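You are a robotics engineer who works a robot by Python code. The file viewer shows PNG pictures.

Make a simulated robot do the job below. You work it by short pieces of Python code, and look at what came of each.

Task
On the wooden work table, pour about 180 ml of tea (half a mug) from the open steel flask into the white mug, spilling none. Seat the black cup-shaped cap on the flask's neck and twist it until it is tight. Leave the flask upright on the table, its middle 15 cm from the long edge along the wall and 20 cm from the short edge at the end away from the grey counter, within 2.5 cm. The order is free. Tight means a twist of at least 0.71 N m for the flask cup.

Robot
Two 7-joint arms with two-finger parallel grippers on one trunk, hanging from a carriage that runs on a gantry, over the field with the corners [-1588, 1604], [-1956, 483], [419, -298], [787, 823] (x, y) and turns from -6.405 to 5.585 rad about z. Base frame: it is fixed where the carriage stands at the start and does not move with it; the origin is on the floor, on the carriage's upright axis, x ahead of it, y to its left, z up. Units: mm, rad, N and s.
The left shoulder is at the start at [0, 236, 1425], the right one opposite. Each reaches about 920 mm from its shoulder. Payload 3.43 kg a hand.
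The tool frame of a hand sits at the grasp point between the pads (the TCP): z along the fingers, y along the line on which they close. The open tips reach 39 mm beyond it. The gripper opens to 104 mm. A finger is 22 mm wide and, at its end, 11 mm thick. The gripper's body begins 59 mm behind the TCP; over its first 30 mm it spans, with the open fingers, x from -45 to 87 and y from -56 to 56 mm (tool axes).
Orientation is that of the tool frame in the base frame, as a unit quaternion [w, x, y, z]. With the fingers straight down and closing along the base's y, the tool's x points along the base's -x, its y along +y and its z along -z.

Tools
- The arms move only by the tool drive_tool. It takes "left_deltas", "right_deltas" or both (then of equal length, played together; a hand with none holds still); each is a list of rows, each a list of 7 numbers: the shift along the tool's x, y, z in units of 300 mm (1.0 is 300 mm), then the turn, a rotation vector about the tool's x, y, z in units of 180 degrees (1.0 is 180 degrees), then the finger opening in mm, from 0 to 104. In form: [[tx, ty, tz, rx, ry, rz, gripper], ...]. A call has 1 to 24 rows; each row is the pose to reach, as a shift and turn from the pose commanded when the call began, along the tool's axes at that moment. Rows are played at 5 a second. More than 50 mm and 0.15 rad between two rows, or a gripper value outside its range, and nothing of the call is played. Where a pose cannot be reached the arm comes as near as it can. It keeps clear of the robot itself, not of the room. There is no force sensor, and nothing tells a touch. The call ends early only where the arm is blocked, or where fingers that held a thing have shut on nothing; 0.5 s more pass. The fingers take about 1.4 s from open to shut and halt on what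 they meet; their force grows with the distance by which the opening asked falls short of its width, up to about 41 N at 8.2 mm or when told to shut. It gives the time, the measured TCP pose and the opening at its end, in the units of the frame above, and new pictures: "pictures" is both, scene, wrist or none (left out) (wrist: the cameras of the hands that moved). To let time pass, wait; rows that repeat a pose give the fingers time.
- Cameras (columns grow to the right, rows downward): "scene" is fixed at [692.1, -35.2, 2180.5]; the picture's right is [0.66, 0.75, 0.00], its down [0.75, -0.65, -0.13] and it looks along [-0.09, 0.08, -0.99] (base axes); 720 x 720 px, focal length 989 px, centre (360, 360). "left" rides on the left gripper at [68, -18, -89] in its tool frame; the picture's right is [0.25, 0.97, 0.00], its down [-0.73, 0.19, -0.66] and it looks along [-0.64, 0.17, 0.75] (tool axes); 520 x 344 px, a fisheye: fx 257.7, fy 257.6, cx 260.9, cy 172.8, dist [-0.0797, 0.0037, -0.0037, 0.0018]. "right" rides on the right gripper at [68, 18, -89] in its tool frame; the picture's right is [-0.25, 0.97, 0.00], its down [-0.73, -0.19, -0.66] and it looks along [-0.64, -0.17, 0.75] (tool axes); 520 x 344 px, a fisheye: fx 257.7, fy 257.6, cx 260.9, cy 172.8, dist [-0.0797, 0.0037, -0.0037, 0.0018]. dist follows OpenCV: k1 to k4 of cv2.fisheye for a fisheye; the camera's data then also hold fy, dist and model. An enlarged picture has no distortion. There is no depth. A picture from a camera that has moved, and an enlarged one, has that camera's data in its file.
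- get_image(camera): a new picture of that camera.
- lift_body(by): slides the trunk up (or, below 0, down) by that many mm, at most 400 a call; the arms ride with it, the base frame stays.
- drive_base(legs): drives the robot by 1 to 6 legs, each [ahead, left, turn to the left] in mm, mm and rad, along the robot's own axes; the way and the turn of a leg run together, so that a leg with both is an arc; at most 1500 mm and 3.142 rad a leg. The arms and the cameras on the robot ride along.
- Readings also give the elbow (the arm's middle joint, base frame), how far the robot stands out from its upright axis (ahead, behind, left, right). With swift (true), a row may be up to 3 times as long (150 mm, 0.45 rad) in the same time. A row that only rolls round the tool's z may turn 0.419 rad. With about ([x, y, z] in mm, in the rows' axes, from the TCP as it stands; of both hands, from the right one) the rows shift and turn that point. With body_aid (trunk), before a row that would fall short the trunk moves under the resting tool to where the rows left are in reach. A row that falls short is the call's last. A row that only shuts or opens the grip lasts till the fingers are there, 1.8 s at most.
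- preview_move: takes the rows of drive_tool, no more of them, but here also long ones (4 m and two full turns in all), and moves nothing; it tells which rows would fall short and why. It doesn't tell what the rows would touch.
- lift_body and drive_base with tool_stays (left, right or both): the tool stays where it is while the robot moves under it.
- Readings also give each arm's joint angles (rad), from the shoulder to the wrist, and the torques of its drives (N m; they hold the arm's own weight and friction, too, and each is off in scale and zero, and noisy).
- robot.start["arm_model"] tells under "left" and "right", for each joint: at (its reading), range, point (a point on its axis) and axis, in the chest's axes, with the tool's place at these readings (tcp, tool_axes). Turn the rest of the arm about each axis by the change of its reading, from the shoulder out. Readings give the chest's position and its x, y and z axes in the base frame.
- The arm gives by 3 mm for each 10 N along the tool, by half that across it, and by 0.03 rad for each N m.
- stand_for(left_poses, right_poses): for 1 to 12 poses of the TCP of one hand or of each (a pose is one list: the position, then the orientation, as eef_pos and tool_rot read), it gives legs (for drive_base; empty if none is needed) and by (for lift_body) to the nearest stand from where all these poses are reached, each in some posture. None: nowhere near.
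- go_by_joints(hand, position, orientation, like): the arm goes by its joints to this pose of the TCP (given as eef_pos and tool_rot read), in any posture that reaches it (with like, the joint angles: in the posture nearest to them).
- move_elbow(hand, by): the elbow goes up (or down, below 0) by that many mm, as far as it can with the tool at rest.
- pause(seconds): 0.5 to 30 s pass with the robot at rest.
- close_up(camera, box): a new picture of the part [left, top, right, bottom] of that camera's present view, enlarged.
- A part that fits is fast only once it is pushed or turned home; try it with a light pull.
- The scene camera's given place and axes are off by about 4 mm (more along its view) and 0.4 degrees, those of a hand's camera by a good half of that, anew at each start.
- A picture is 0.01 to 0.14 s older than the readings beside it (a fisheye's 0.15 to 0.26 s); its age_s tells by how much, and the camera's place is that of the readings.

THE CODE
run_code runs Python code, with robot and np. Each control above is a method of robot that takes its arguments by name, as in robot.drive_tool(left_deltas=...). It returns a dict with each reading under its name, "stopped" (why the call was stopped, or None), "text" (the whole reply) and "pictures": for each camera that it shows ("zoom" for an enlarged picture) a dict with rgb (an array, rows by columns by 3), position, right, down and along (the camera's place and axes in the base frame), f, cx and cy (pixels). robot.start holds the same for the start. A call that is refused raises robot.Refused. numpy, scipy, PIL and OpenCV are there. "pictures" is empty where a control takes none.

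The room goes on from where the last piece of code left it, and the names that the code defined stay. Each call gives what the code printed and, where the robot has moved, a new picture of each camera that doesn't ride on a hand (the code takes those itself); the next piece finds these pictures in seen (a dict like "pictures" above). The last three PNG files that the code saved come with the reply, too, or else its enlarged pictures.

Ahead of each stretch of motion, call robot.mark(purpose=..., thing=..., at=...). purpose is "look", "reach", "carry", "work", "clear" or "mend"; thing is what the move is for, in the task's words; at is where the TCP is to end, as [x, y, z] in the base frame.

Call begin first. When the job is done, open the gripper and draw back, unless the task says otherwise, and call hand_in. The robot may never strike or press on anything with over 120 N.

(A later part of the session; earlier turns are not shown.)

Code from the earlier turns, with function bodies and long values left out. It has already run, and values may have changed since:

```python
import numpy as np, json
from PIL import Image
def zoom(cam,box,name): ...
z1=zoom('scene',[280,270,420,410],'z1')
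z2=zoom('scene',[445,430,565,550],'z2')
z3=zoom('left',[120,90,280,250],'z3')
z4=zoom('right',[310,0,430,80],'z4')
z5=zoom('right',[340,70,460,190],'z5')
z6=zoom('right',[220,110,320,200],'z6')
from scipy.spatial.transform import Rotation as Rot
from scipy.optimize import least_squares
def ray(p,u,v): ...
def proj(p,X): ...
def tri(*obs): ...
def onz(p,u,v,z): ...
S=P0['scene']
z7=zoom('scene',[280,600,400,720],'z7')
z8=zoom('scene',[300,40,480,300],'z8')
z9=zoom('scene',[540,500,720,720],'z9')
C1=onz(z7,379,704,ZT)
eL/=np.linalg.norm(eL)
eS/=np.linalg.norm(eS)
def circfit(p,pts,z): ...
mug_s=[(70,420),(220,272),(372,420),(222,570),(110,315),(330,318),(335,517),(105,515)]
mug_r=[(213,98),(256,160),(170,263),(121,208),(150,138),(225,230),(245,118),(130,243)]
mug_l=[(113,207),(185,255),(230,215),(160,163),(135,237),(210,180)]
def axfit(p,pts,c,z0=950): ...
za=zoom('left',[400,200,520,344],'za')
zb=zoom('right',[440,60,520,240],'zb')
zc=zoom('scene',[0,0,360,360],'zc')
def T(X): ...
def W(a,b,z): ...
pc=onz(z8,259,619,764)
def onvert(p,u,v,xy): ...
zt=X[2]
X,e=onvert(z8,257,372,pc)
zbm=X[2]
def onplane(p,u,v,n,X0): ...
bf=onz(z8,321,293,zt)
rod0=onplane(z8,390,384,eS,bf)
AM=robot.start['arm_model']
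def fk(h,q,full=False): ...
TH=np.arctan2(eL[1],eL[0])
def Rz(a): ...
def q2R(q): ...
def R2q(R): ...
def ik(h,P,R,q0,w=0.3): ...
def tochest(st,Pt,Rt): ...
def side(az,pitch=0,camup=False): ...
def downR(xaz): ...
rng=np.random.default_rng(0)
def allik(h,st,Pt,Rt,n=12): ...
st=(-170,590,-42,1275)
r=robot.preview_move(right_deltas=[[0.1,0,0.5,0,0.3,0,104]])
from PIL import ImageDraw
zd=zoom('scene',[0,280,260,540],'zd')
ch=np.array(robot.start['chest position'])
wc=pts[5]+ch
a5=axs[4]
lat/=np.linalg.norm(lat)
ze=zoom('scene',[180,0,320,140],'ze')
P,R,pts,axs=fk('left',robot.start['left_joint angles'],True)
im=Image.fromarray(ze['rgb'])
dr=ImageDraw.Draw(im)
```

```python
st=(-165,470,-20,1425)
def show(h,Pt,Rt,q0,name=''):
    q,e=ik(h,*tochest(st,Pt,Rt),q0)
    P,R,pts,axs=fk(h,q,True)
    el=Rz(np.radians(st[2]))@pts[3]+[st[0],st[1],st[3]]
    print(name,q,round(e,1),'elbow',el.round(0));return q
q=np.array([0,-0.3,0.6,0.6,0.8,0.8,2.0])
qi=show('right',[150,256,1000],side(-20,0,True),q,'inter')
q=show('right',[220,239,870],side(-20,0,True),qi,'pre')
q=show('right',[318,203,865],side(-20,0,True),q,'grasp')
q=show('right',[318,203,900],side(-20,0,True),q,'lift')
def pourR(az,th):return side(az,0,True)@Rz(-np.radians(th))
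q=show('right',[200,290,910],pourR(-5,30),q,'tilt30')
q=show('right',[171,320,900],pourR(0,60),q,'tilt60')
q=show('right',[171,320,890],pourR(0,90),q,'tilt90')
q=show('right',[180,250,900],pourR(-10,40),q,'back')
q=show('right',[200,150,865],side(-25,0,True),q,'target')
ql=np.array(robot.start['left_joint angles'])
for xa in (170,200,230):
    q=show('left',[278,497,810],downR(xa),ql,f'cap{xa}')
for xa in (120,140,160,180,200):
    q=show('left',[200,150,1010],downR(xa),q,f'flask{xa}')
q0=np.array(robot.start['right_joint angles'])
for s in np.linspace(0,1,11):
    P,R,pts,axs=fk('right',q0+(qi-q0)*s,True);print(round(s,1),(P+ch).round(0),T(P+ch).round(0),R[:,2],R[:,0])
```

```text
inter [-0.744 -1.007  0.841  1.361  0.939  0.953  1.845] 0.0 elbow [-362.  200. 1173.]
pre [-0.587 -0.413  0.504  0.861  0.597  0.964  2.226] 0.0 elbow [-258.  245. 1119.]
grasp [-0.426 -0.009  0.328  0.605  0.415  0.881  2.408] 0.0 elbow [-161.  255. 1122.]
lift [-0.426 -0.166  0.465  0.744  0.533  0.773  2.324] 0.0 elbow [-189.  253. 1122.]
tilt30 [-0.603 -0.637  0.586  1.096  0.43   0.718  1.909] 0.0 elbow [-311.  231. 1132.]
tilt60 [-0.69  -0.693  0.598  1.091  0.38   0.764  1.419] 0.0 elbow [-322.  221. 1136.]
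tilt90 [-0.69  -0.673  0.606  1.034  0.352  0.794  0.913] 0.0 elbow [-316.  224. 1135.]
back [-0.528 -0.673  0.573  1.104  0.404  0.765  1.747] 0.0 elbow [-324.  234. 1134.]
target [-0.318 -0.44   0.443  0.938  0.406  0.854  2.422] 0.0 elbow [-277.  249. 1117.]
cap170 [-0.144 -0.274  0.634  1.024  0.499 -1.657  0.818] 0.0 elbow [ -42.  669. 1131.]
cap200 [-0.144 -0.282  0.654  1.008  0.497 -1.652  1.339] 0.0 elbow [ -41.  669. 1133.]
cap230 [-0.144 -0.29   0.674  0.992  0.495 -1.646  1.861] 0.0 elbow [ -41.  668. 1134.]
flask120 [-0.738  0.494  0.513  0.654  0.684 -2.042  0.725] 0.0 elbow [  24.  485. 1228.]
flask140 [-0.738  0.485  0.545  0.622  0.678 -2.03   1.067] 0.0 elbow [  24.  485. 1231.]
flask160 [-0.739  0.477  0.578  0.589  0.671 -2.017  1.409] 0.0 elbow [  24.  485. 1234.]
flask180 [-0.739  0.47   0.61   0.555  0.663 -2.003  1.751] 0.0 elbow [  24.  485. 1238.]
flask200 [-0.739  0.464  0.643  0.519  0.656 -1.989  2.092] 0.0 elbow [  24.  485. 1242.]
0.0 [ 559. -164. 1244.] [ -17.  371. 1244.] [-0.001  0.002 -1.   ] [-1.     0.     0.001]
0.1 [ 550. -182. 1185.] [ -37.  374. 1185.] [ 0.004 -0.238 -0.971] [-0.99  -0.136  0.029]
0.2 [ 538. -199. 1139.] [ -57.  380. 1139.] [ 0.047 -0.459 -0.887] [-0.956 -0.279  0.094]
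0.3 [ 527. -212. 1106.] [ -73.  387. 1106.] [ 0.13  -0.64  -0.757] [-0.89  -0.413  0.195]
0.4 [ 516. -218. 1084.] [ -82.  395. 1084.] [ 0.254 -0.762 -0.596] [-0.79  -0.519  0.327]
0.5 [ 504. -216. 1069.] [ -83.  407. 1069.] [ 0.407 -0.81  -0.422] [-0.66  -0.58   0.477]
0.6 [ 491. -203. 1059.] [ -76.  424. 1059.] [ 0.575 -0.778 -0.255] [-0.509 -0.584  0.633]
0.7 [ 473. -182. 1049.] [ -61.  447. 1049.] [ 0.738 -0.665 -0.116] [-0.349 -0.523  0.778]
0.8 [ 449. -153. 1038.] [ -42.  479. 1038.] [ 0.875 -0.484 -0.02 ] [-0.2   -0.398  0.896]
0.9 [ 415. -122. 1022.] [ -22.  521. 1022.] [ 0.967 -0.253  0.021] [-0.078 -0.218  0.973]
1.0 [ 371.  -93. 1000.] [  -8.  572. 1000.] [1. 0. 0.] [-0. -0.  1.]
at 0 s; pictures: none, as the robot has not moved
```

```python
def leg_to(cur,tgt):
    # cur,tgt: x,y,heading in base
    dth=tgt[2]-cur[2];d=Rz(-cur[2])[:2,:2]@(np.array(tgt[:2])-cur[:2])
    V=np.array([[np.sin(dth),-(1-np.cos(dth))],[1-np.cos(dth),np.sin(dth)]])/dth
    return [*np.linalg.solve(V,d),dth]
print([T([x,y,0]).round(0) for x,y in [[-1588,1604],[-1956,483],[419,-298],[787,823]]])
st=(-163,472,-20,1425)
cur=np.array(robot.start['robot x, y, heading']);tg=[*W(st[0],st[1],0)[:2],TH+np.radians(st[2])]
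leg=leg_to(cur,tg);print(tg,leg)
Pi,Ri=tochest(st,[170,255,990],side(-20,0,True));print(Pi,Ri)
qi,e=ik('right',Pi,Ri,qi);print(qi,e)
for s in np.linspace(0.001,1,11):
    th=leg[2]*s;V=np.array([[np.sin(th),-(1-np.cos(th))],[1-np.cos(th),np.sin(th)]])/th
    p=np.r_[cur[:2]+V@np.array(leg[:2])*s,0]
    print(round(s,1),T(p).round(0),'L',T(p+Rz(th)@[273,185,1143]).round(0),'R',T(p+Rz(th)@Pi+[0,0,1425]).round(0),'Lsh',T(p+Rz(th)@[0,327,1425]).round(0))
```

```text
[array([ 996., 2961.,    0.]), array([-184., 2963.,    0.]), array([-188.,  463.,    0.]), array([992., 461.,   0.])]
[np.float64(417.7571296480274), np.float64(-271.1696999233967), np.float64(0.9056679749230456)] [np.float64(263.5136816690289), np.float64(-442.9690913701714), np.float64(0.9046679749230456)]
[ 387.136  -90.021 -435.   ] [[ 0. -0.  1.]
 [ 0. -1.  0.]
 [ 1.  0.  0.]]
[-0.701 -0.933  0.824  1.301  0.919  0.911  1.882] 9.143342673002541e-05
0.0 [-33. 952.   0.] L [ 228.  750. 1143.] R [  2. 556. 990.] Lsh [ 278. 1054. 1425.]
0.1 [-65. 912.   0.] L [ 213.  735. 1143.] R [  6. 521. 990.] Lsh [ 235. 1042. 1425.]
0.2 [-93. 869.   0.] L [ 199.  717. 1143.] R [ 12. 486. 990.] Lsh [ 194. 1025. 1425.]
0.3 [-118.  824.    0.] L [ 188.  699. 1143.] R [ 22. 452. 990.] Lsh [ 154. 1005. 1425.]
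0.4 [-138.  776.    0.] L [ 178.  680. 1143.] R [ 35. 418. 990.] Lsh [ 117.  981. 1425.]
0.5 [-154.  727.    0.] L [ 169.  660. 1143.] R [ 51. 386. 990.] Lsh [  81.  955. 1425.]
0.6 [-165.  677.    0.] L [ 163.  639. 1143.] R [ 70. 356. 990.] Lsh [  49.  925. 1425.]
0.7 [-171.  626.    0.] L [ 158.  617. 1143.] R [ 91. 327. 990.] Lsh [  19.  892. 1425.]
0.8 [-173.  575.    0.] L [ 156.  596. 1143.] R [115. 301. 990.] Lsh [  -8.  857. 1425.]
0.9 [-171.  523.    0.] L [ 155.  574. 1143.] R [141. 277. 990.] Lsh [ -31.  819. 1425.]
1.0 [-164.  472.    0.] L [ 156.  552. 1143.] R [169. 255. 990.] Lsh [ -51.  779. 1425.]
at 0 s; pictures: none, as the robot has not moved
```

```python
def L(x):return [float(v) for v in x]
robot.mark(purpose='reach',thing='steel flask',at=L(Pi+ch))
r=robot.go_by_joints(hand='right',position=L(Pi+ch),orientation=R2q(Ri),like=L(qi))
print(r['text']);last=r
```

```text
time: 3.4
left_eef_pos: [273.5, 185.2, 1143.1]
left_tool_rot: [0.001, 0.001, 1.0, -0.001]
left_finger_gap: 104.0
left_joint angles: [-0.183, -1.18, 1.431, 1.808, 1.288, -2.852, 1.471]
left_joint torques: [-0.12, 3.01, 12.66, 9.47, 0.01, -0.25, -0.12]
left_elbow: [-71.7, 249.7, 1215.9]
right_eef_pos: [388.4, -89.9, 990.2]
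right_tool_rot: [0.0, 0.707, 0.002, 0.708]
right_finger_gap: 103.9
right_joint angles: [-0.702, -0.942, 0.85, 1.288, 0.918, 0.911, 1.88]
right_joint torques: [-0.83, 2.37, 8.96, 10.15, -0.39, 0.78, 0.24]
right_elbow: [-82.5, -305.7, 1164.1]
trunk travel left (down, up): [-439.0, 201.0]
robot x, y, heading: [1.4, 2.1, 0.001]
stands out: [428.0, 223.0, 327.0, 407.0]
chest position: [-1.6, 0.1, 1422.2]
chest axes: [[1.0, 0.0, -0.0001], [0.0, 1.0, -0.0001], [0.0001, 0.0001, 1.0]]
at 3 s; pictures: scene
```

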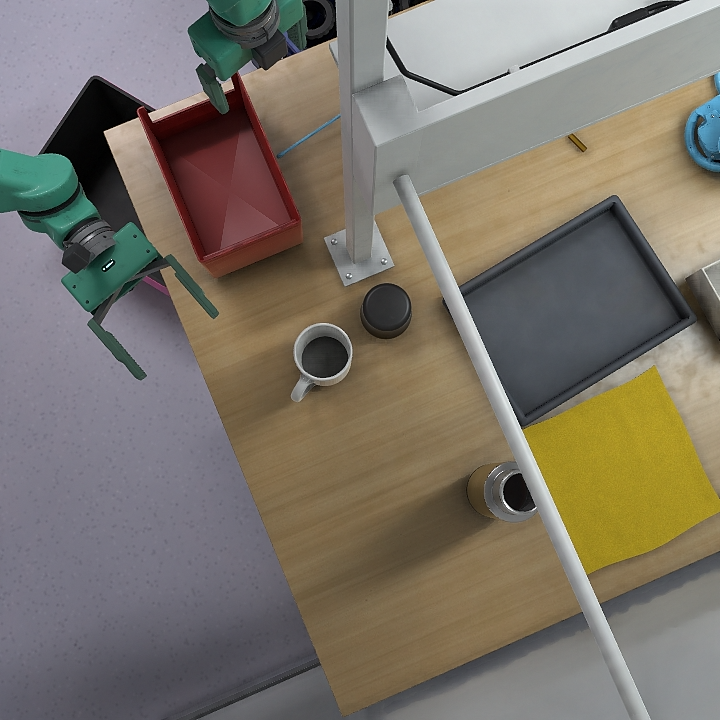

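```python
def pic(c,name,scale=2):
    p=robot.get_image(camera=c)['pictures'][c]
    im=Image.fromarray(p['rgb'])
    if c!='scene':im=im.resize((im.width*scale,im.height*scale),Image.LANCZOS)
    im.save(name+'.png');return p
R1=pic('right','r1')
zf=zoom('scene',[20,180,240,400],'zf')
```

```text
zf (720, 720, 3) {'position': array([ 692.1,  -35.2, 2180.5]), 'right': array([0.658, 0.753, 0.   ]), 'down': array([ 0.747, -0.653, -0.125]), 'along': array([-0.094,  0.083, -0.992]), 'f': 3237.0, 'cx': 1112.7, 'cy': 589.1, 'age_s': 0.099}
at 3 s; pictures: r1.png, zf.png
```

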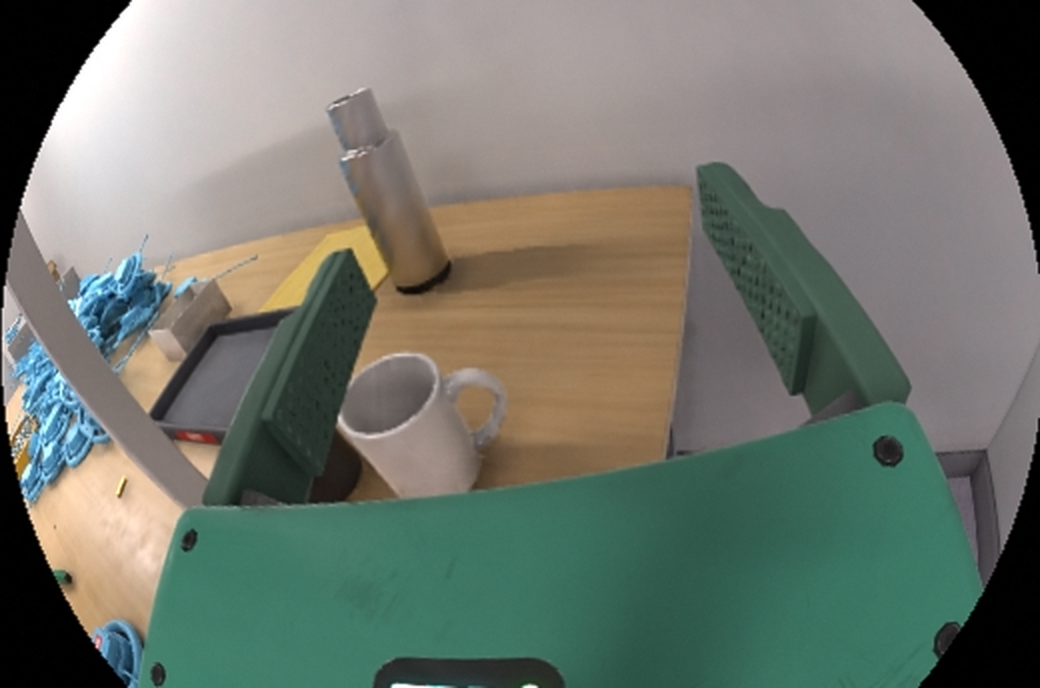

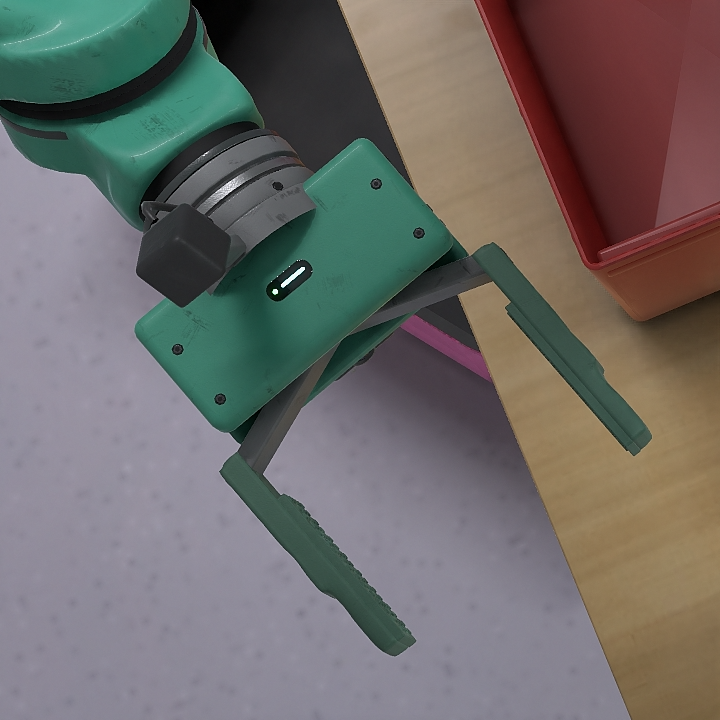

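```python
zr1=zoom('right',[140,35,260,155],'zr1')
zr2=zoom('right',[160,160,260,260],'zr2')
robot.mark(purpose='reach',thing='steel flask',at=L(W(170,255,990)))
r=robot.drive_base(legs=[L(leg)]);print(r['text']);last=r
print(T(r['right_eef_pos']),T(r['left_eef_pos']),T(r['chest position']))
R2=pic('right','r2')
```

```text
zr1 (520, 520, 3) {'position': array([ 300.8, -106.9, 1057.9]), 'right': array([ 0.001, -0.968, -0.251]), 'down': array([-0.656,  0.188, -0.731]), 'along': array([ 0.754,  0.166, -0.635]), 'f': 835.1, 'cx': 514.7, 'cy': 577.7, 'age_s': 0.171}
zr2 (520, 520, 3) {'position': array([ 300.8, -106.9, 1057.9]), 'right': array([ 0.001, -0.968, -0.251]), 'down': array([-0.656,  0.188, -0.731]), 'along': array([ 0.754,  0.166, -0.635]), 'f': 1183.1, 'cx': 523.8, 'cy': 64.9, 'age_s': 0.171}
time: 6.7
left_eef_pos: [446.6, 54.1, 1142.2]
left_tool_rot: [0.0, -0.431, 0.902, -0.001]
left_finger_gap: 104.0
left_joint angles: [-0.183, -1.18, 1.431, 1.808, 1.288, -2.852, 1.471]
left_joint torques: [-0.03, 2.91, 13.06, 9.16, 0.05, -0.28, -0.1]
left_elbow: [180.5, -173.1, 1217.1]
right_eef_pos: [731.7, -27.9, 991.0]
right_tool_rot: [-0.305, 0.638, 0.305, 0.638]
right_finger_gap: 103.9
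right_joint angles: [-0.702, -0.944, 0.85, 1.288, 0.92, 0.911, 1.878]
right_joint torques: [-1.72, 2.35, 9.35, 9.89, -0.48, 0.92, 0.31]
right_elbow: [603.5, -531.8, 1161.6]
trunk travel left (down, up): [-436.0, 204.0]
robot x, y, heading: [417.4, -271.2, 0.892]
stands out: [428.0, 223.0, 327.0, 407.0]
chest position: [417.0, -274.0, 1422.3]
chest axes: [[0.6285, 0.7778, 0.0001], [-0.7778, 0.6285, -0.0001], [-0.0002, 0.0, 1.0]]
[165.703 249.188 991.   ] [ 155.025  545.656 1142.2  ] [-166.024  471.875 1422.3  ]
at 7 s; pictures: scene, zr1.png, zr2.png, r2.png
```

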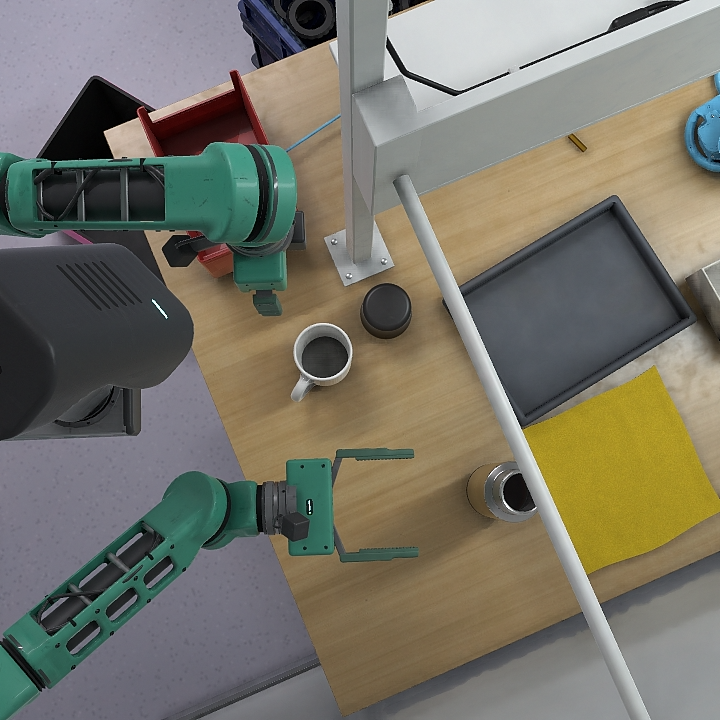

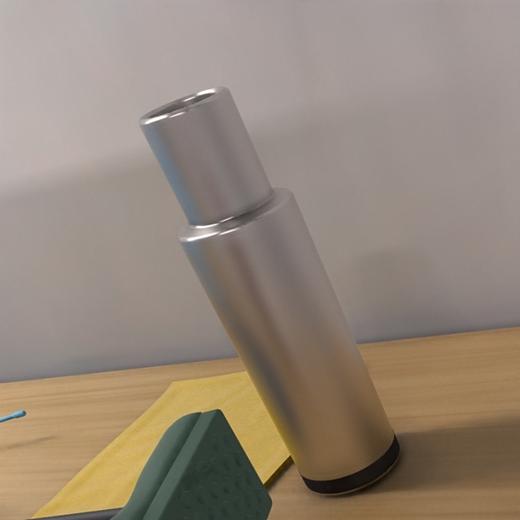

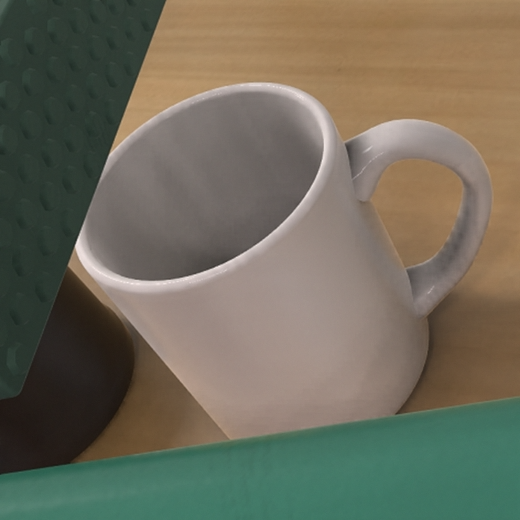

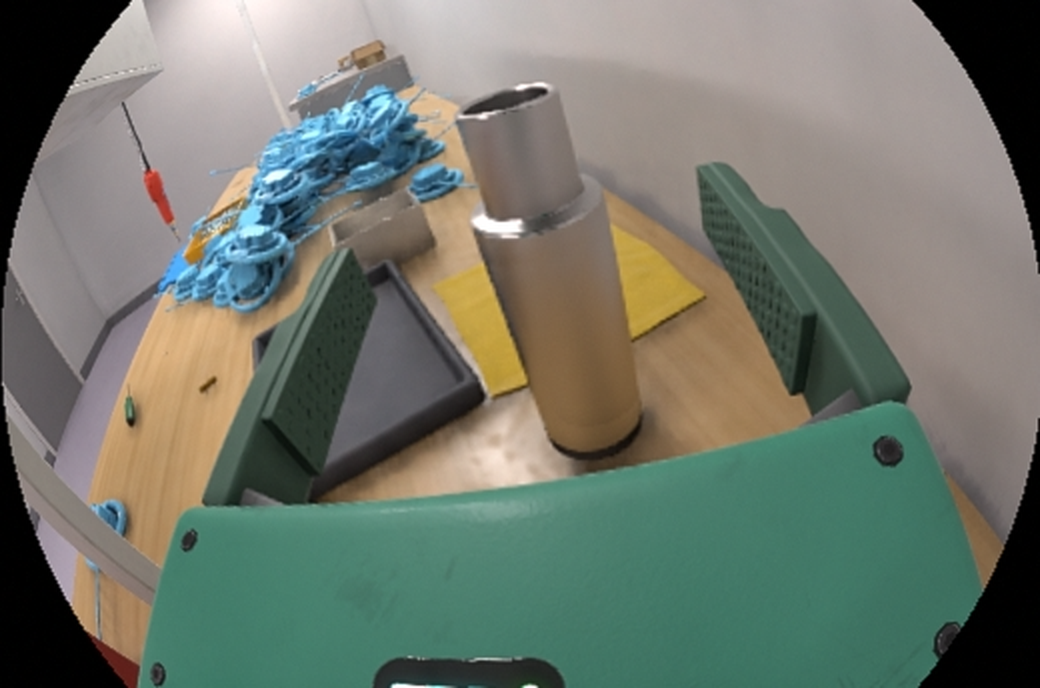

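```python
L1=pic('left','l1')
zr3=zoom('right',[215,30,315,130],'zr3')
zr4=zoom('right',[190,35,390,235],'zr4')
print(proj(L1,[[525,45,851],[531,156,800]]))
```

```text
zr3 (520, 520, 3) {'position': array([ 690.9, -107.7, 1058.8]), 'right': array([ 0.752, -0.609, -0.252]), 'down': array([-0.56 , -0.39 , -0.731]), 'along': array([ 0.347,  0.691, -0.634]), 'f': 1069.0, 'cx': 238.9, 'cy': 699.5, 'age_s': 0.175}
zr4 (520, 520, 3) {'position': array([ 690.9, -107.7, 1058.8]), 'right': array([ 0.752, -0.609, -0.252]), 'down': array([-0.56 , -0.39 , -0.731]), 'along': array([ 0.347,  0.691, -0.634]), 'f': 526.4, 'cx': 171.8, 'cy': 372.3, 'age_s': 0.175}
[[210.396  55.331]
 [241.136 100.007]]
at 7 s; pictures: l1.png, zr3.png, zr4.png
```

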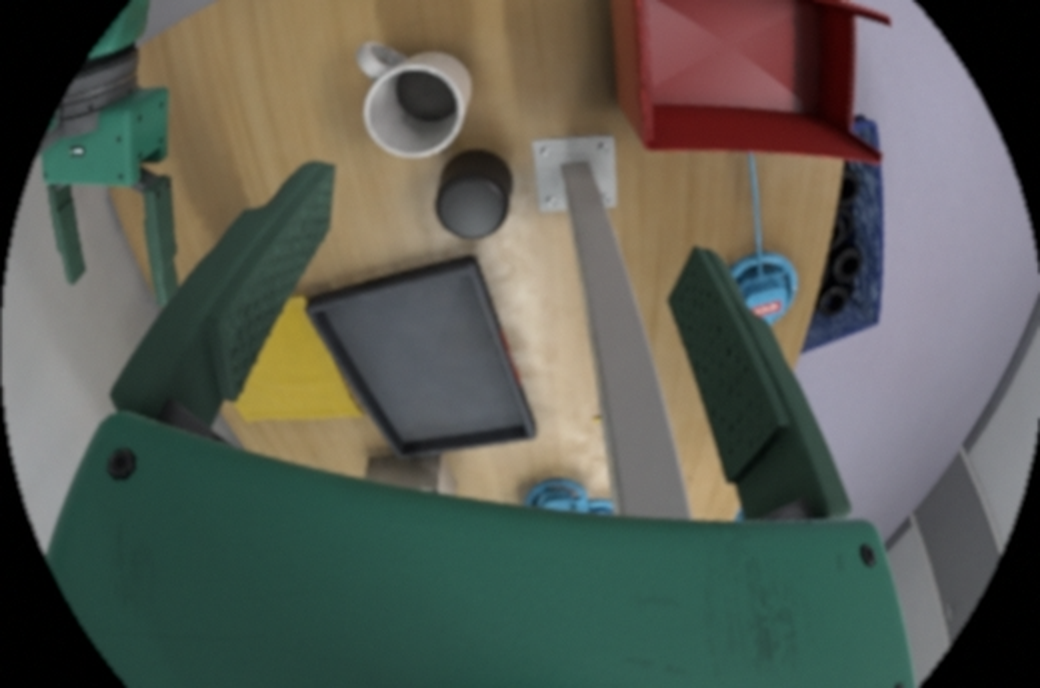

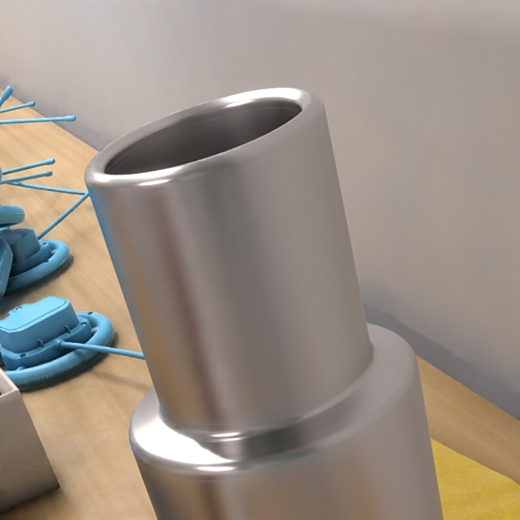

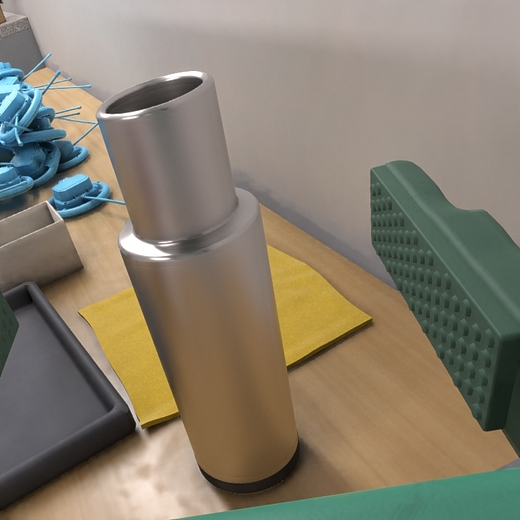

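```python
def ring(c,r,ax=(0,0,1),n=90):
    ax=np.array(ax,float);ax/=np.linalg.norm(ax);u=np.cross(ax,[1,0.3,0.1]);u/=np.linalg.norm(u);v=np.cross(ax,u)
    t=np.linspace(0,2*np.pi,n);return np.array(c,float)+r*(np.outer(np.cos(t),u)+np.outer(np.sin(t),v))
def overlay(p,rings,name,scale=2):
    im=Image.fromarray(p['rgb']);im=im.resize((int(im.width*scale),int(im.height*scale)),Image.LANCZOS);dr=ImageDraw.Draw(im)
    for i,X in enumerate(rings):
        for u,v in proj(p,X)*scale:dr.ellipse([u-1,v-1,u+1,v+1],fill=['red','lime','cyan','yellow','magenta'][i%5])
    im.save(name+'.png')
def silres(p,pts,c,r,ax=np.array([0,0,1.])):
    out=[]
    for u,v in pts:
        o,d=ray(p,u,v);n=np.cross(d,ax);n/=np.linalg.norm(n);out.append(abs((np.array(c)-o)@n)-r)
    return out
def ringres(p,pts,c,r,ax=(0,0,1)):
    X=ring(c,r,ax,1500);out=[]
    for u,v in pts:
        o,d=ray(p,u,v);out.append(np.linalg.norm(np.cross(X-o,d),axis=1).min())
    return out
def f(q):
    c=[q[0],q[1],0]
    return np.r_[silres(zr4,[(121,255),(197,468),(262,215),(299,445)],c,q[2]),silres(zr1,[(181,243),(301,475),(294,197),(396,435)],c,q[2]),
      silres(zr3,[(88,192),(157,395),(326,110),(371,343)],c,q[3]),silres(zr1,[(141,128),(188,222),(231,93),(272,187)],c,q[3])]
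r=least_squares(f,[823,102,38,27]);print(r.x,r.fun);FC=r.x[:2]
r=least_squares(lambda q:ringres(zr3,[(104,170),(135,143),(200,114),(265,98),(303,107),(270,132),(205,158),(140,173)],[*FC,q[0]],q[1]),[1015,23],diff_step=1e-4);print('lip',r.x,r.fun)
r=least_squares(lambda q:ringres(zr4,[(200,473),(215,487),(245,493),(275,485),(295,466)],[*FC,q[0]],q[1]),[760,38],diff_step=1e-4);print('base',r.x,r.fun)
overlay(zr4,[ring([*FC,760],38),ring([*FC,952],38),ring([*FC,1016],27.5),ring([*FC,1016],23)],'o1')
zl1=zoom('left',[172,12,244,84],'zl1')
zl2=zoom('left',[205,62,270,127],'zl2')
```

```text
[831.431 100.847  37.477  26.929] [-0.493 -0.164 -0.341  0.492 -0.244 -0.989 -0.624  2.363  0.165 -0.257 -0.707 -0.282  0.995  0.939 -0.732 -0.12 ]
lip [1047.765  201.046] [0.154 0.552 0.928 0.708 0.27  0.6   0.826 0.611]
base [762.382  37.174] [0.301 0.35  0.46  0.231 0.851]
zl1 (520, 520, 3) {'position': array([ 415.6,  -10.1, 1231.9]), 'right': array([-0.911,  0.412, -0.001]), 'down': array([0.311, 0.687, 0.657]), 'along': array([ 0.272,  0.598, -0.754]), 'f': 1168.3, 'cx': 561.3, 'cy': 944.6, 'age_s': 0.254}
zl2 (520, 520, 3) {'position': array([ 415.6,  -10.1, 1231.9]), 'right': array([-0.911,  0.412, -0.001]), 'down': array([0.311, 0.687, 0.657]), 'along': array([ 0.272,  0.598, -0.754]), 'f': 1750.3, 'cx': 436.8, 'cy': 835.6, 'age_s': 0.254}
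at 7 s; pictures: o1.png, zl1.png, zl2.png
```

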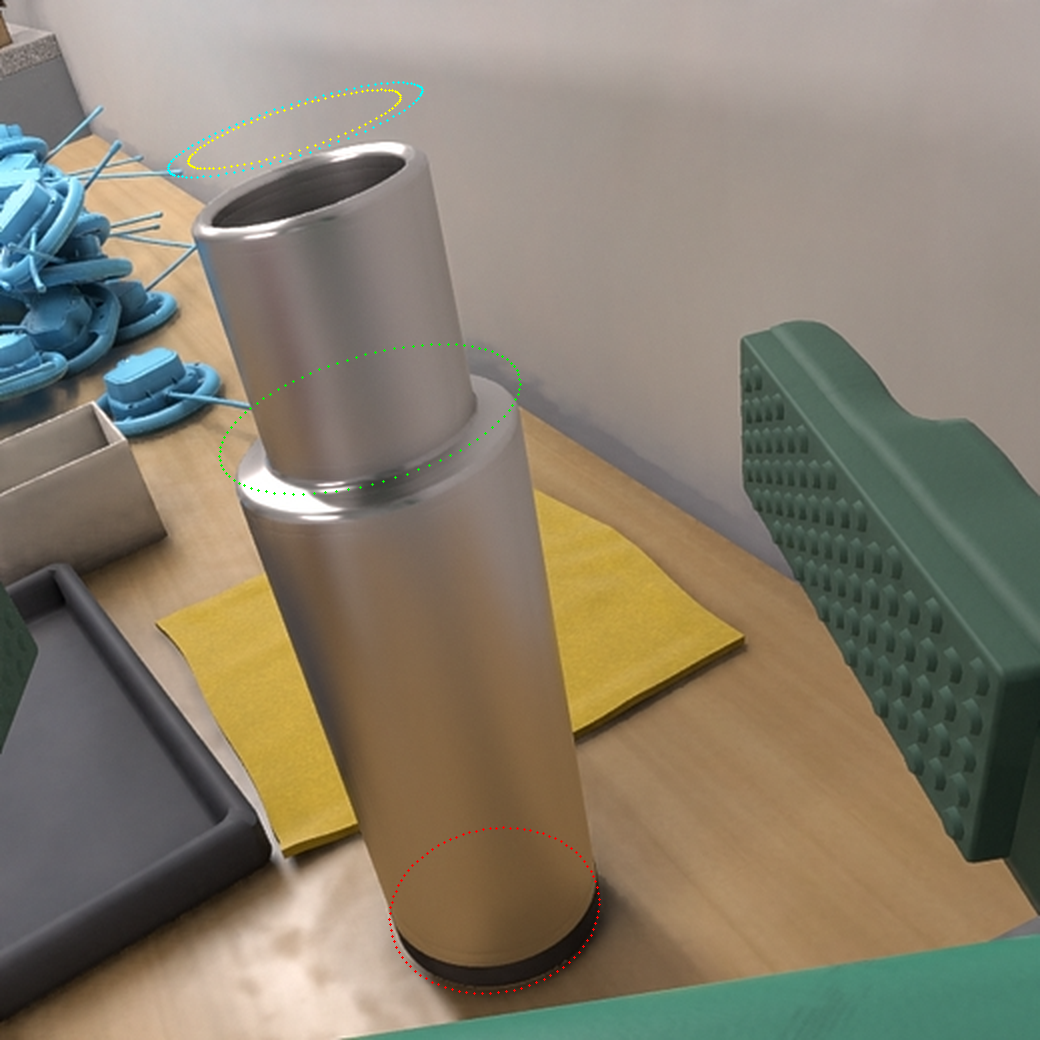

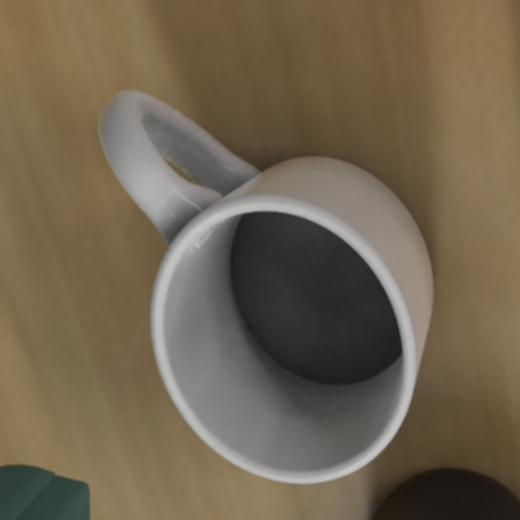

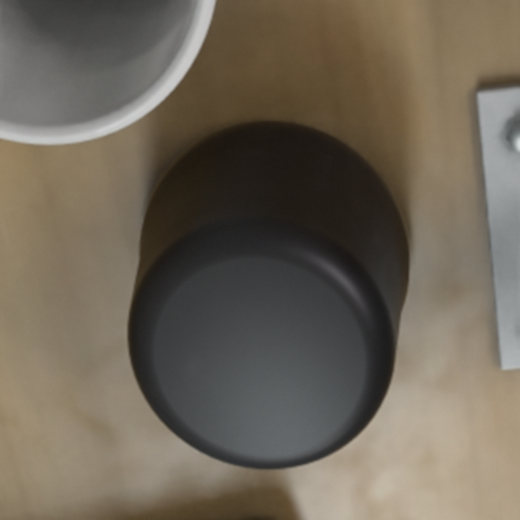

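```python
zs1=zoom('scene',[320,440,440,570],'zs1')
zr5=zoom('right',[110,60,420,260],'zr5')
zl5=zoom('left',[90,60,420,260],'zl5')
Pr,Rr=np.array(last['right_eef_pos']),q2R(last['right_tool_rot'])
Pl,Rl=np.array(last['left_eef_pos']),q2R(last['left_tool_rot'])
tips=np.array([[x,y,z] for x in(-11,11) for y in(-52,52) for z in (39,-25)])
overlay(zs1,[Pr+tips@Rr.T],'o1',1.4);overlay(zr5,[Pr+tips@Rr.T],'o2');overlay(zl5,[Pl+tips@Rl.T],'o3')
```

```text
zs1 (720, 720, 3) {'position': array([ 692.1,  -35.2, 2180.5]), 'right': array([0.658, 0.753, 0.   ]), 'down': array([ 0.747, -0.653, -0.125]), 'along': array([-0.094,  0.083, -0.992]), 'f': 5478.0, 'cx': 249.2, 'cy': -443.1, 'age_s': 0.103}
zr5 (520, 520, 3) {'position': array([ 690.9, -107.7, 1058.8]), 'right': array([ 0.752, -0.609, -0.252]), 'down': array([-0.56 , -0.39 , -0.731]), 'along': array([ 0.347,  0.691, -0.634]), 'f': 323.8, 'cx': 249.6, 'cy': 285.2, 'age_s': 0.175}
zl5 (520, 520, 3) {'position': array([ 415.6,  -10.1, 1231.9]), 'right': array([-0.911,  0.412, -0.001]), 'down': array([0.311, 0.687, 0.657]), 'along': array([ 0.272,  0.598, -0.754]), 'f': 294.1, 'cx': 274.5, 'cy': 284.1, 'age_s': 0.254}
at 7 s; pictures: o1.png, o2.png, o3.png
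```

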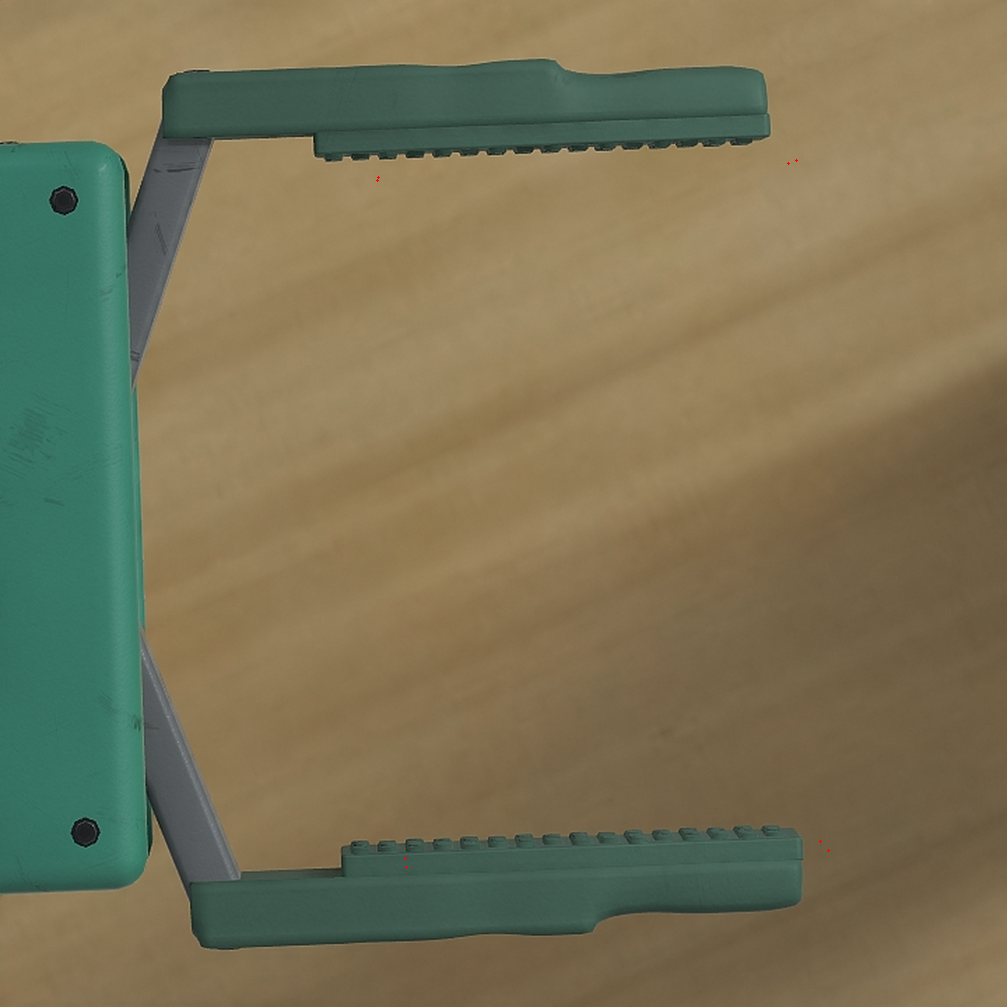

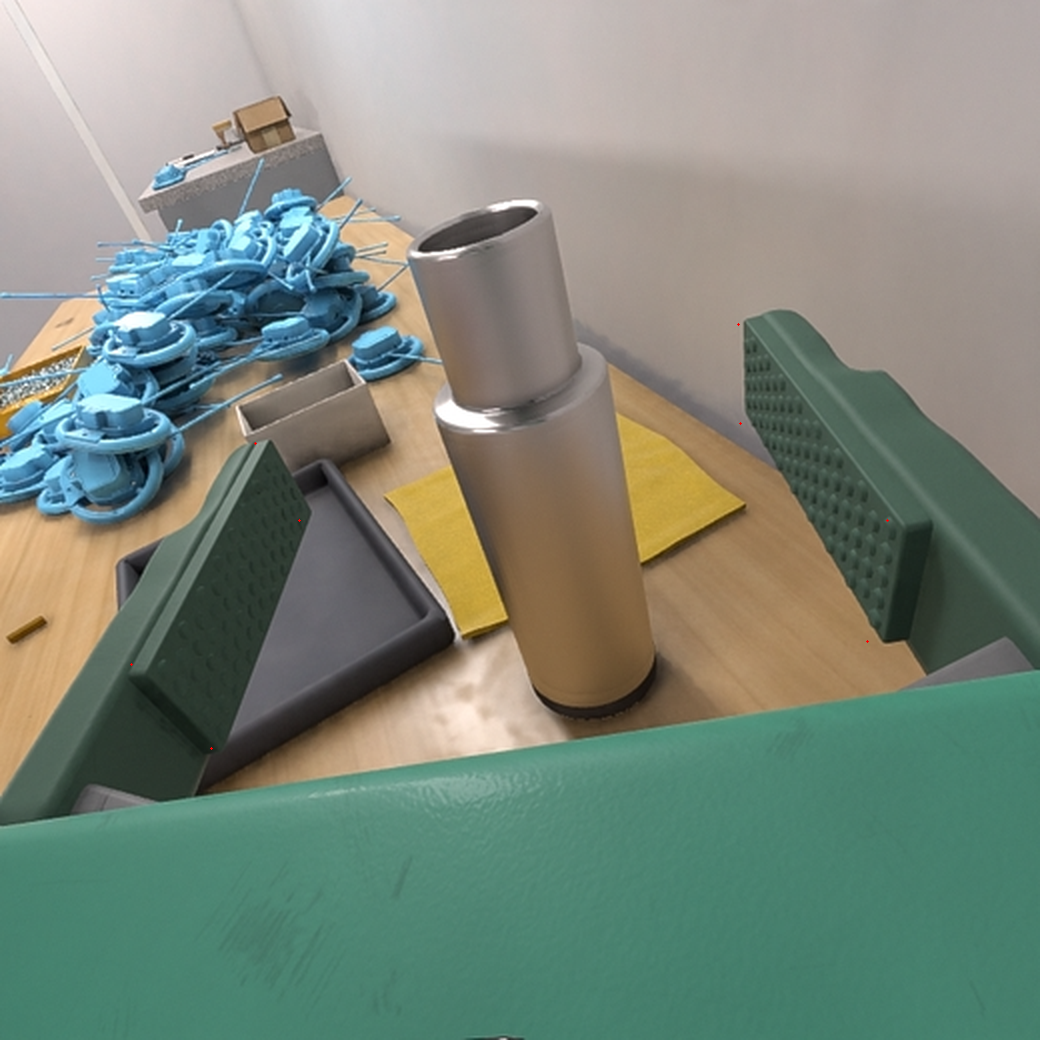

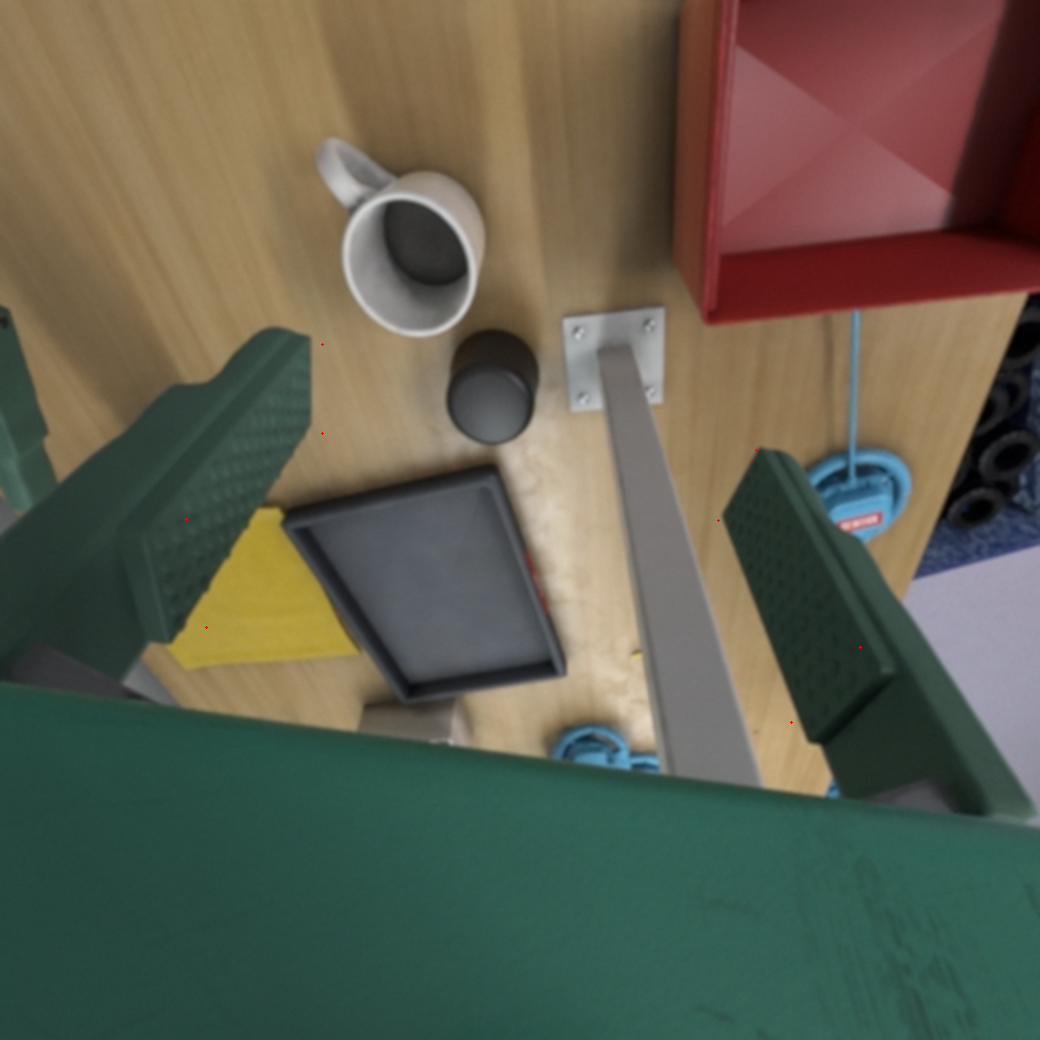

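```python
CAL={'scene':np.zeros(6),'left':np.zeros(6),'right':np.zeros(6)}
def corr(p,d):
    B=np.stack([p['right'],p['down'],p['along']],1);U,_,Vt=np.linalg.svd(B);B=U@Vt
    B2=B@Rot.from_rotvec(np.array(d[3:])*1e-3).as_matrix()
    q=dict(p);q['position']=p['position']+B@d[:3];q['right'],q['down'],q['along']=B2.T;return q
def ringsd(p,pts,c,r,ax=np.array([0,0,1.])):
    # signed distance of rays to a ring (outside positive)
    ax=np.array(ax,float);e1=np.cross(ax,[1,0.3,0.1]);e1/=np.linalg.norm(e1);e2=np.cross(ax,e1);c=np.array(c,float)
    o=p['position'];D=np.array([ray(p,u,v)[1] for u,v in pts])
    X=o+D*(((c-o)@ax)/(D@ax))[:,None]-c;sg=np.sign(np.linalg.norm(X,axis=1)-r)
    def dist(t):
        Y=c-o+r*(np.cos(t)[...,None]*e1+np.sin(t)[...,None]*e2);return np.linalg.norm(np.cross(Y,D[:,None,:]),axis=2)
    t=np.tile(np.linspace(0,2*np.pi,61),(len(D),1));w=2*np.pi/60
    for _ in range(4):
        dd=dist(t);tb=t[np.arange(len(D)),dd.argmin(1)];t=tb[:,None]+np.linspace(-w,w,21);w/=10
    return sg*dist(t).min(1)
def ptres(p,uv,X):
    o,d=ray(p,*uv);e=np.cross(X-o,d);return [e@p['right'],e@p['down'],e@p['along']]
Pr1,Rr1=np.array([388.4,-89.9,990.2]),q2R([0.0,0.707,0.002,0.708])
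views={'S':(S,'scene',None),'z1':(z1,'scene',None),'z2':(z2,'scene',None),'z7':(z7,'scene',None),'z8':(z8,'scene',None),'zf':(zf,'scene',None),'zs1':(zs1,'scene',None),
 'z3':(z3,'left',0),'zl1':(zl1,'left',1),'zl2':(zl2,'left',1),'zl5':(zl5,'left',1),'L1h':(L1,'left',None),'zl5h':(zl5,'left',None),
 'z4':(z4,'right',2),'z5':(z5,'right',2),'z6':(z6,'right',2),'zr1':(zr1,'right',3),'zr2':(zr2,'right',3),'R1':(R1,'right',3),'zr3':(zr3,'right',4),'zr4':(zr4,'right',4),'R2h':(R2,'right',None),'zr5h':(zr5,'right',None)}
init=dict(scene=np.zeros(6),left=np.zeros(6),right=np.zeros(6),n=np.zeros(30),zt=[760.],mug=[527,45,850,38,1.8,37,770,33.6],cap=[534,156,37.4,812,30,4],fl=[830,101,37.5,27,1002,24.7,940],
  corner=[917,-262],p1=[463,137,763],p2=[488,211],p3=[386,162],c1=[843,397,762],c2=[789,198],bolt=[454,151,766],screw=[20,48,-70,-92],pad=[11,53,-34])
keys=list(init);sz=[len(init[k]) for k in keys];x0=np.concatenate([np.array(init[k],float) for k in keys])
def unpack(x):return dict(zip(keys,np.split(x,np.cumsum(sz)[:-1])))
def res(x,verbose=False):
    g=unpack(x);V={}
    for k,(p,c,i) in views.items():V[k]=corr(p,g[c]+(g['n'][6*i:6*i+6] if i is not None else 0))
    out=[]
    def add(n,r,s):
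        r=np.ravel(r);out.append(r/s)
        if verbose:print(n,np.abs(r).max().round(2),end='; ')
    out+= [g['scene']/[4,4,8,7,7,7],g['left']/[2.3,2.3,3,4,4,4],g['right']/[2.3,2.3,3,4,4,4],g['n']/np.tile([.4,.4,.4,1.2,1.2,1.2],5)]
    zt=g['zt'][0];m=g['mug'];c=g['cap'];f=g['fl']
    for k,pts in dict(z1=mug_s,z4=mug_r,z3=mug_l,zl1=[(151,315),(165,255),(205,212),(262,195),(330,213),(385,265),(412,330),(416,375),(395,437),(350,474),(303,484),(245,467),(190,420),(160,365)],zr2=[(265,82),(200,95),(140,128),(315,98),(336,140),(76,240)]).items():
        add('mug'+k,ringsd(V[k],pts,m[:3],m[3])-m[4],0.7)
    add('mugin',ringsd(V['zl1'],[(163,315),(262,211),(403,352),(303,471),(215,432),(375,275)],m[:3],m[3])+m[4],0.7)
    add('mugin2',ringsd(V['zr2'],[(265,91),(324,140),(150,281),(88,235),(250,247)],m[:3],m[3])+m[4],0.7)
    add('mugb',ringsd(V['z1'],[(110,450),(125,400),(170,357),(230,341),(290,355),(335,400),(351,450)],[*m[:2],m[6]],m[7]),0.7)
    add('mugbl',ringsd(V['zl1'],[(238,222),(231,265),(243,320),(285,369),(335,385),(375,376),(400,356)],[*m[:2],m[6]],m[7]),0.7)
    add('capb',ringsd(V['z1'],[(413,225),(430,285),(480,338),(545,356),(620,330),(665,280),(678,225)],[*c[:2],zt+1],c[2]),0.5)
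    add('capbl',ringsd(V['zl2'],[(140,245),(160,182),(210,136),(272,121),(335,141),(385,190),(409,260)],[*c[:2],zt+1],c[2]),0.5)
    add('capt',ringsd(V['z1'],[(425,190),(460,105),(550,67),(640,105),(676,190)],[*c[:2],c[3]],c[4])-c[5],0.5)
    add('captl',ringsd(V['zl2'],[(127,335),(150,405),(205,453),(272,469),(335,450),(378,405),(395,355)],[*c[:2],c[3]],c[4])-c[5],0.5)
    add('captr',ringsd(V['z4'],[(401,100),(370,68),(315,210),(370,175)],[*c[:2],c[3]],c[4])-c[5],0.8)
    add('capt3',ringsd(V['z3'],[(291,213),(305,243),(335,254)],[*c[:2],c[3]],c[4])-c[5],0.8)
    out.append(np.array([(c[5]-5)/1.0]))
    for k,pts in dict(zr4=[(121,255),(197,468),(262,215),(299,445)],zr1=[(181,243),(301,475),(294,197),(394,435)],z2=[(260,204),(350,192),(240,517),(320,540)]).items():add('flb'+k,silres(V[k],pts,[*f[:2],0],f[2]),0.7)
    for k,pts in dict(zr3=[(88,192),(157,395),(326,110),(371,343)],zr1=[(141,128),(188,222),(231,93),(272,187)]).items():add('fln'+k,silres(V[k],pts,[*f[:2],0],f[3]),0.6)
    mr=f[3]-f[5]
    add('lip',ringsd(V['zr3'],[(104,170),(303,107),(270,132),(205,158),(140,173)],[*f[:2],f[4]],f[5])+mr,0.5)
    add('lipo',ringsd(V['zr3'],[(84,178),(110,145),(170,113),(230,94),(280,87),(322,100)],[*f[:2],f[4]],f[5])-mr,0.5)
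    add('lips',ringsd(V['z2'],[(349,375),(365,315),(410,272),(450,260),(370,440),(415,479),(465,490),(520,474)],[*f[:2],f[4]],f[5])+mr,0.5)
    add('sh',ringsd(V['zr3'],[(129,430),(140,400),(385,327),(412,350)],[*f[:2],f[6]],f[2]-3)-3,0.5)
    add('flbase',ringsd(V['z2'],[(128,362),(145,290),(200,228),(145,430),(190,490)],[*f[:2],zt+2],f[2]+0.3),0.6)
    add('flbaser',ringsd(V['zr4'],[(200,473),(215,487),(245,493),(275,485),(295,466)],[*f[:2],zt+1],f[2]),0.8)
    add('flbasel',ringsd(V['z3'],[(219,383),(235,369),(255,367),(275,374),(291,392)],[*f[:2],zt+1],f[2]),1.2)
    X=np.r_[g['corner'],zt];add('corner',[ptres(V['z7'],(379,704),X),ptres(V['z6'],(214,273),X)],0.7);add('cornerR1',ptres(V['R1'],(346,93),X),2.5)
    X=g['p1'];add('p1',[ptres(V['z1'],(333,86),X),ptres(V['z4'],(287,22),X),ptres(V['z3'],(335,97),X),ptres(V['zl5'],(285,205.5),X)],1.3)
    X=np.r_[g['p2'],g['p1'][2]];add('p2',[ptres(V['z8'],(372,627),X),ptres(V['z4'],(400,31),X),ptres(V['zl5'],(331.5,201),X)],1.3)
    X=np.r_[g['p3'],g['p1'][2]];add('p3',[ptres(V['z8'],(177,549),X),ptres(V['z3'],(385,11),X),ptres(V['zl5'],(281.5,159),X)],1.3)
    X=g['c1'];add('c1',[ptres(V['S'],(654,366),X),ptres(V['z5'],(453,183),X),ptres(V['zr4'],(78,311),X)],1.3)
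    X=np.r_[g['c2'],g['c1'][2]];add('c2',[ptres(V['z4'],(277,472),X),ptres(V['z5'],(226,182),X),ptres(V['zr4'],(141,425),X)],1.3)
    X=g['bolt'];add('bolt',[ptres(V['z1'],(354,31),X),ptres(V['z3'],(355,96),X),ptres(V['zl5'],(291.5,199.5),X)],1.0)
    s=g['screw'];p=g['pad']
    for k,P,R,sc,obs in [('zs1',Pr,Rr,1.4,[((63,200),-1,2),((85,832),1,2)]),('zf',Pr1,Rr1,1,[((419,233),-1,2),((220,399),1,2),((376,184),-1,3),((177,349),1,3)]),('R2h',Pr,Rr,2,[((189,540),-1,2),((888,451),1,2)]),('L1h',Pl,Rl,2,[((121,464),-1,2),((866,555),1,2)])]:
        add('scr'+k,[ptres(V[k],np.array(uv)/sc,P+R@[s[0],sg*s[1],s[j]]) for uv,sg,j in obs],0.4)
    order=[(1,-1,39),(-1,-1,39),(1,-1,p[2]),(-1,-1,p[2]),(1,1,39),(-1,1,39),(1,1,p[2]),(-1,1,p[2])]
    for k,P,R,sc,obs in [('zr5h',Pr,Rr,2,[(270,441),(310,516),(141,680),(222,757),(744,320),(746,416),(907,527),(886,641)]),('zl5h',Pl,Rl,2,[(309,337),(311,428),(143,537),(169,642),(762,449),(723,519),(885,672),(810,742)]),('zs1',Pr,Rr,1.4,[(771,135),None,(315,156),None,(803,838),(797,829),(341,857),None])]:
        add('pad'+k,[ptres(V[k],np.array(uv)/sc,P+R@[o[0]*p[0],o[1]*p[1],o[2]]) for uv,o in zip(obs,order) if uv],0.8)
    return np.concatenate(out)
import time;t0=time.time()
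def jac(x):
    r0=res(x);return np.stack([(res(x+0.02*np.eye(len(x))[i])-r0)/0.02 for i in range(len(x))],1)
x=x0.copy()
for it in range(5):
    J=jac(x);r0=res(x);x=x-np.linalg.solve(J.T@J+1e-4*np.eye(len(x)),J.T@r0);print(it,(res(x)**2).sum(),len(r0),time.time()-t0)
res(x,True);G=unpack(x);sd=unpack(np.sqrt(np.diag(np.linalg.inv(J.T@J))));print()
for k in keys:print(k,G[k],'+-',sd[k].round(1) if k!='n' else '')
```

```text
0 8120.955646405387 366 0.9655582904815674
1 8104.038418368779 366 1.930903434753418
2 8104.028684415283 366 2.8929708003997803
3 8104.028640915328 366 3.8236942291259766
4 8104.02864082766 366 4.763475656509399
mugz1 0.68; mugz4 2.45; mugz3 4.44; mugzl1 1.65; mugzr2 0.87; mugin 1.14; mugin2 0.75; mugb 0.63; mugbl 0.63; capb 1.27; capbl 1.56; capt 1.08; captl 1.48; captr 3.31; capt3 2.19; flbzr4 1.0; flbzr1 0.81; flbz2 1.0; flnzr3 0.46; flnzr1 0.63; lip 0.92; lipo 0.62; lips 0.48; sh 0.49; flbase 1.04; flbaser 0.49; flbasel 3.51; corner 2.09; cornerR1 1.39; p1 48.25; p2 49.02; p3 46.27; c1 2.42; c2 1.23; bolt 24.21; scrzs1 0.94; scrzf 0.33; scrR2h 0.54; scrL1h 0.8; padzr5h 0.9; padzl5h 1.34; padzs1 0.87; Traceback (most recent call last):
  File "code18", line 79, in <module>
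    res(x,True);G=unpack(x);sd=unpack(np.sqrt(np.diag(np.linalg.inv(J.T@J))));print()
                                                      ~~~~~~~~~~~~~^^^^^^^
numpy.linalg.LinAlgError: Singular matrix
at 7 s; pictures: none, as the robot has not moved
```

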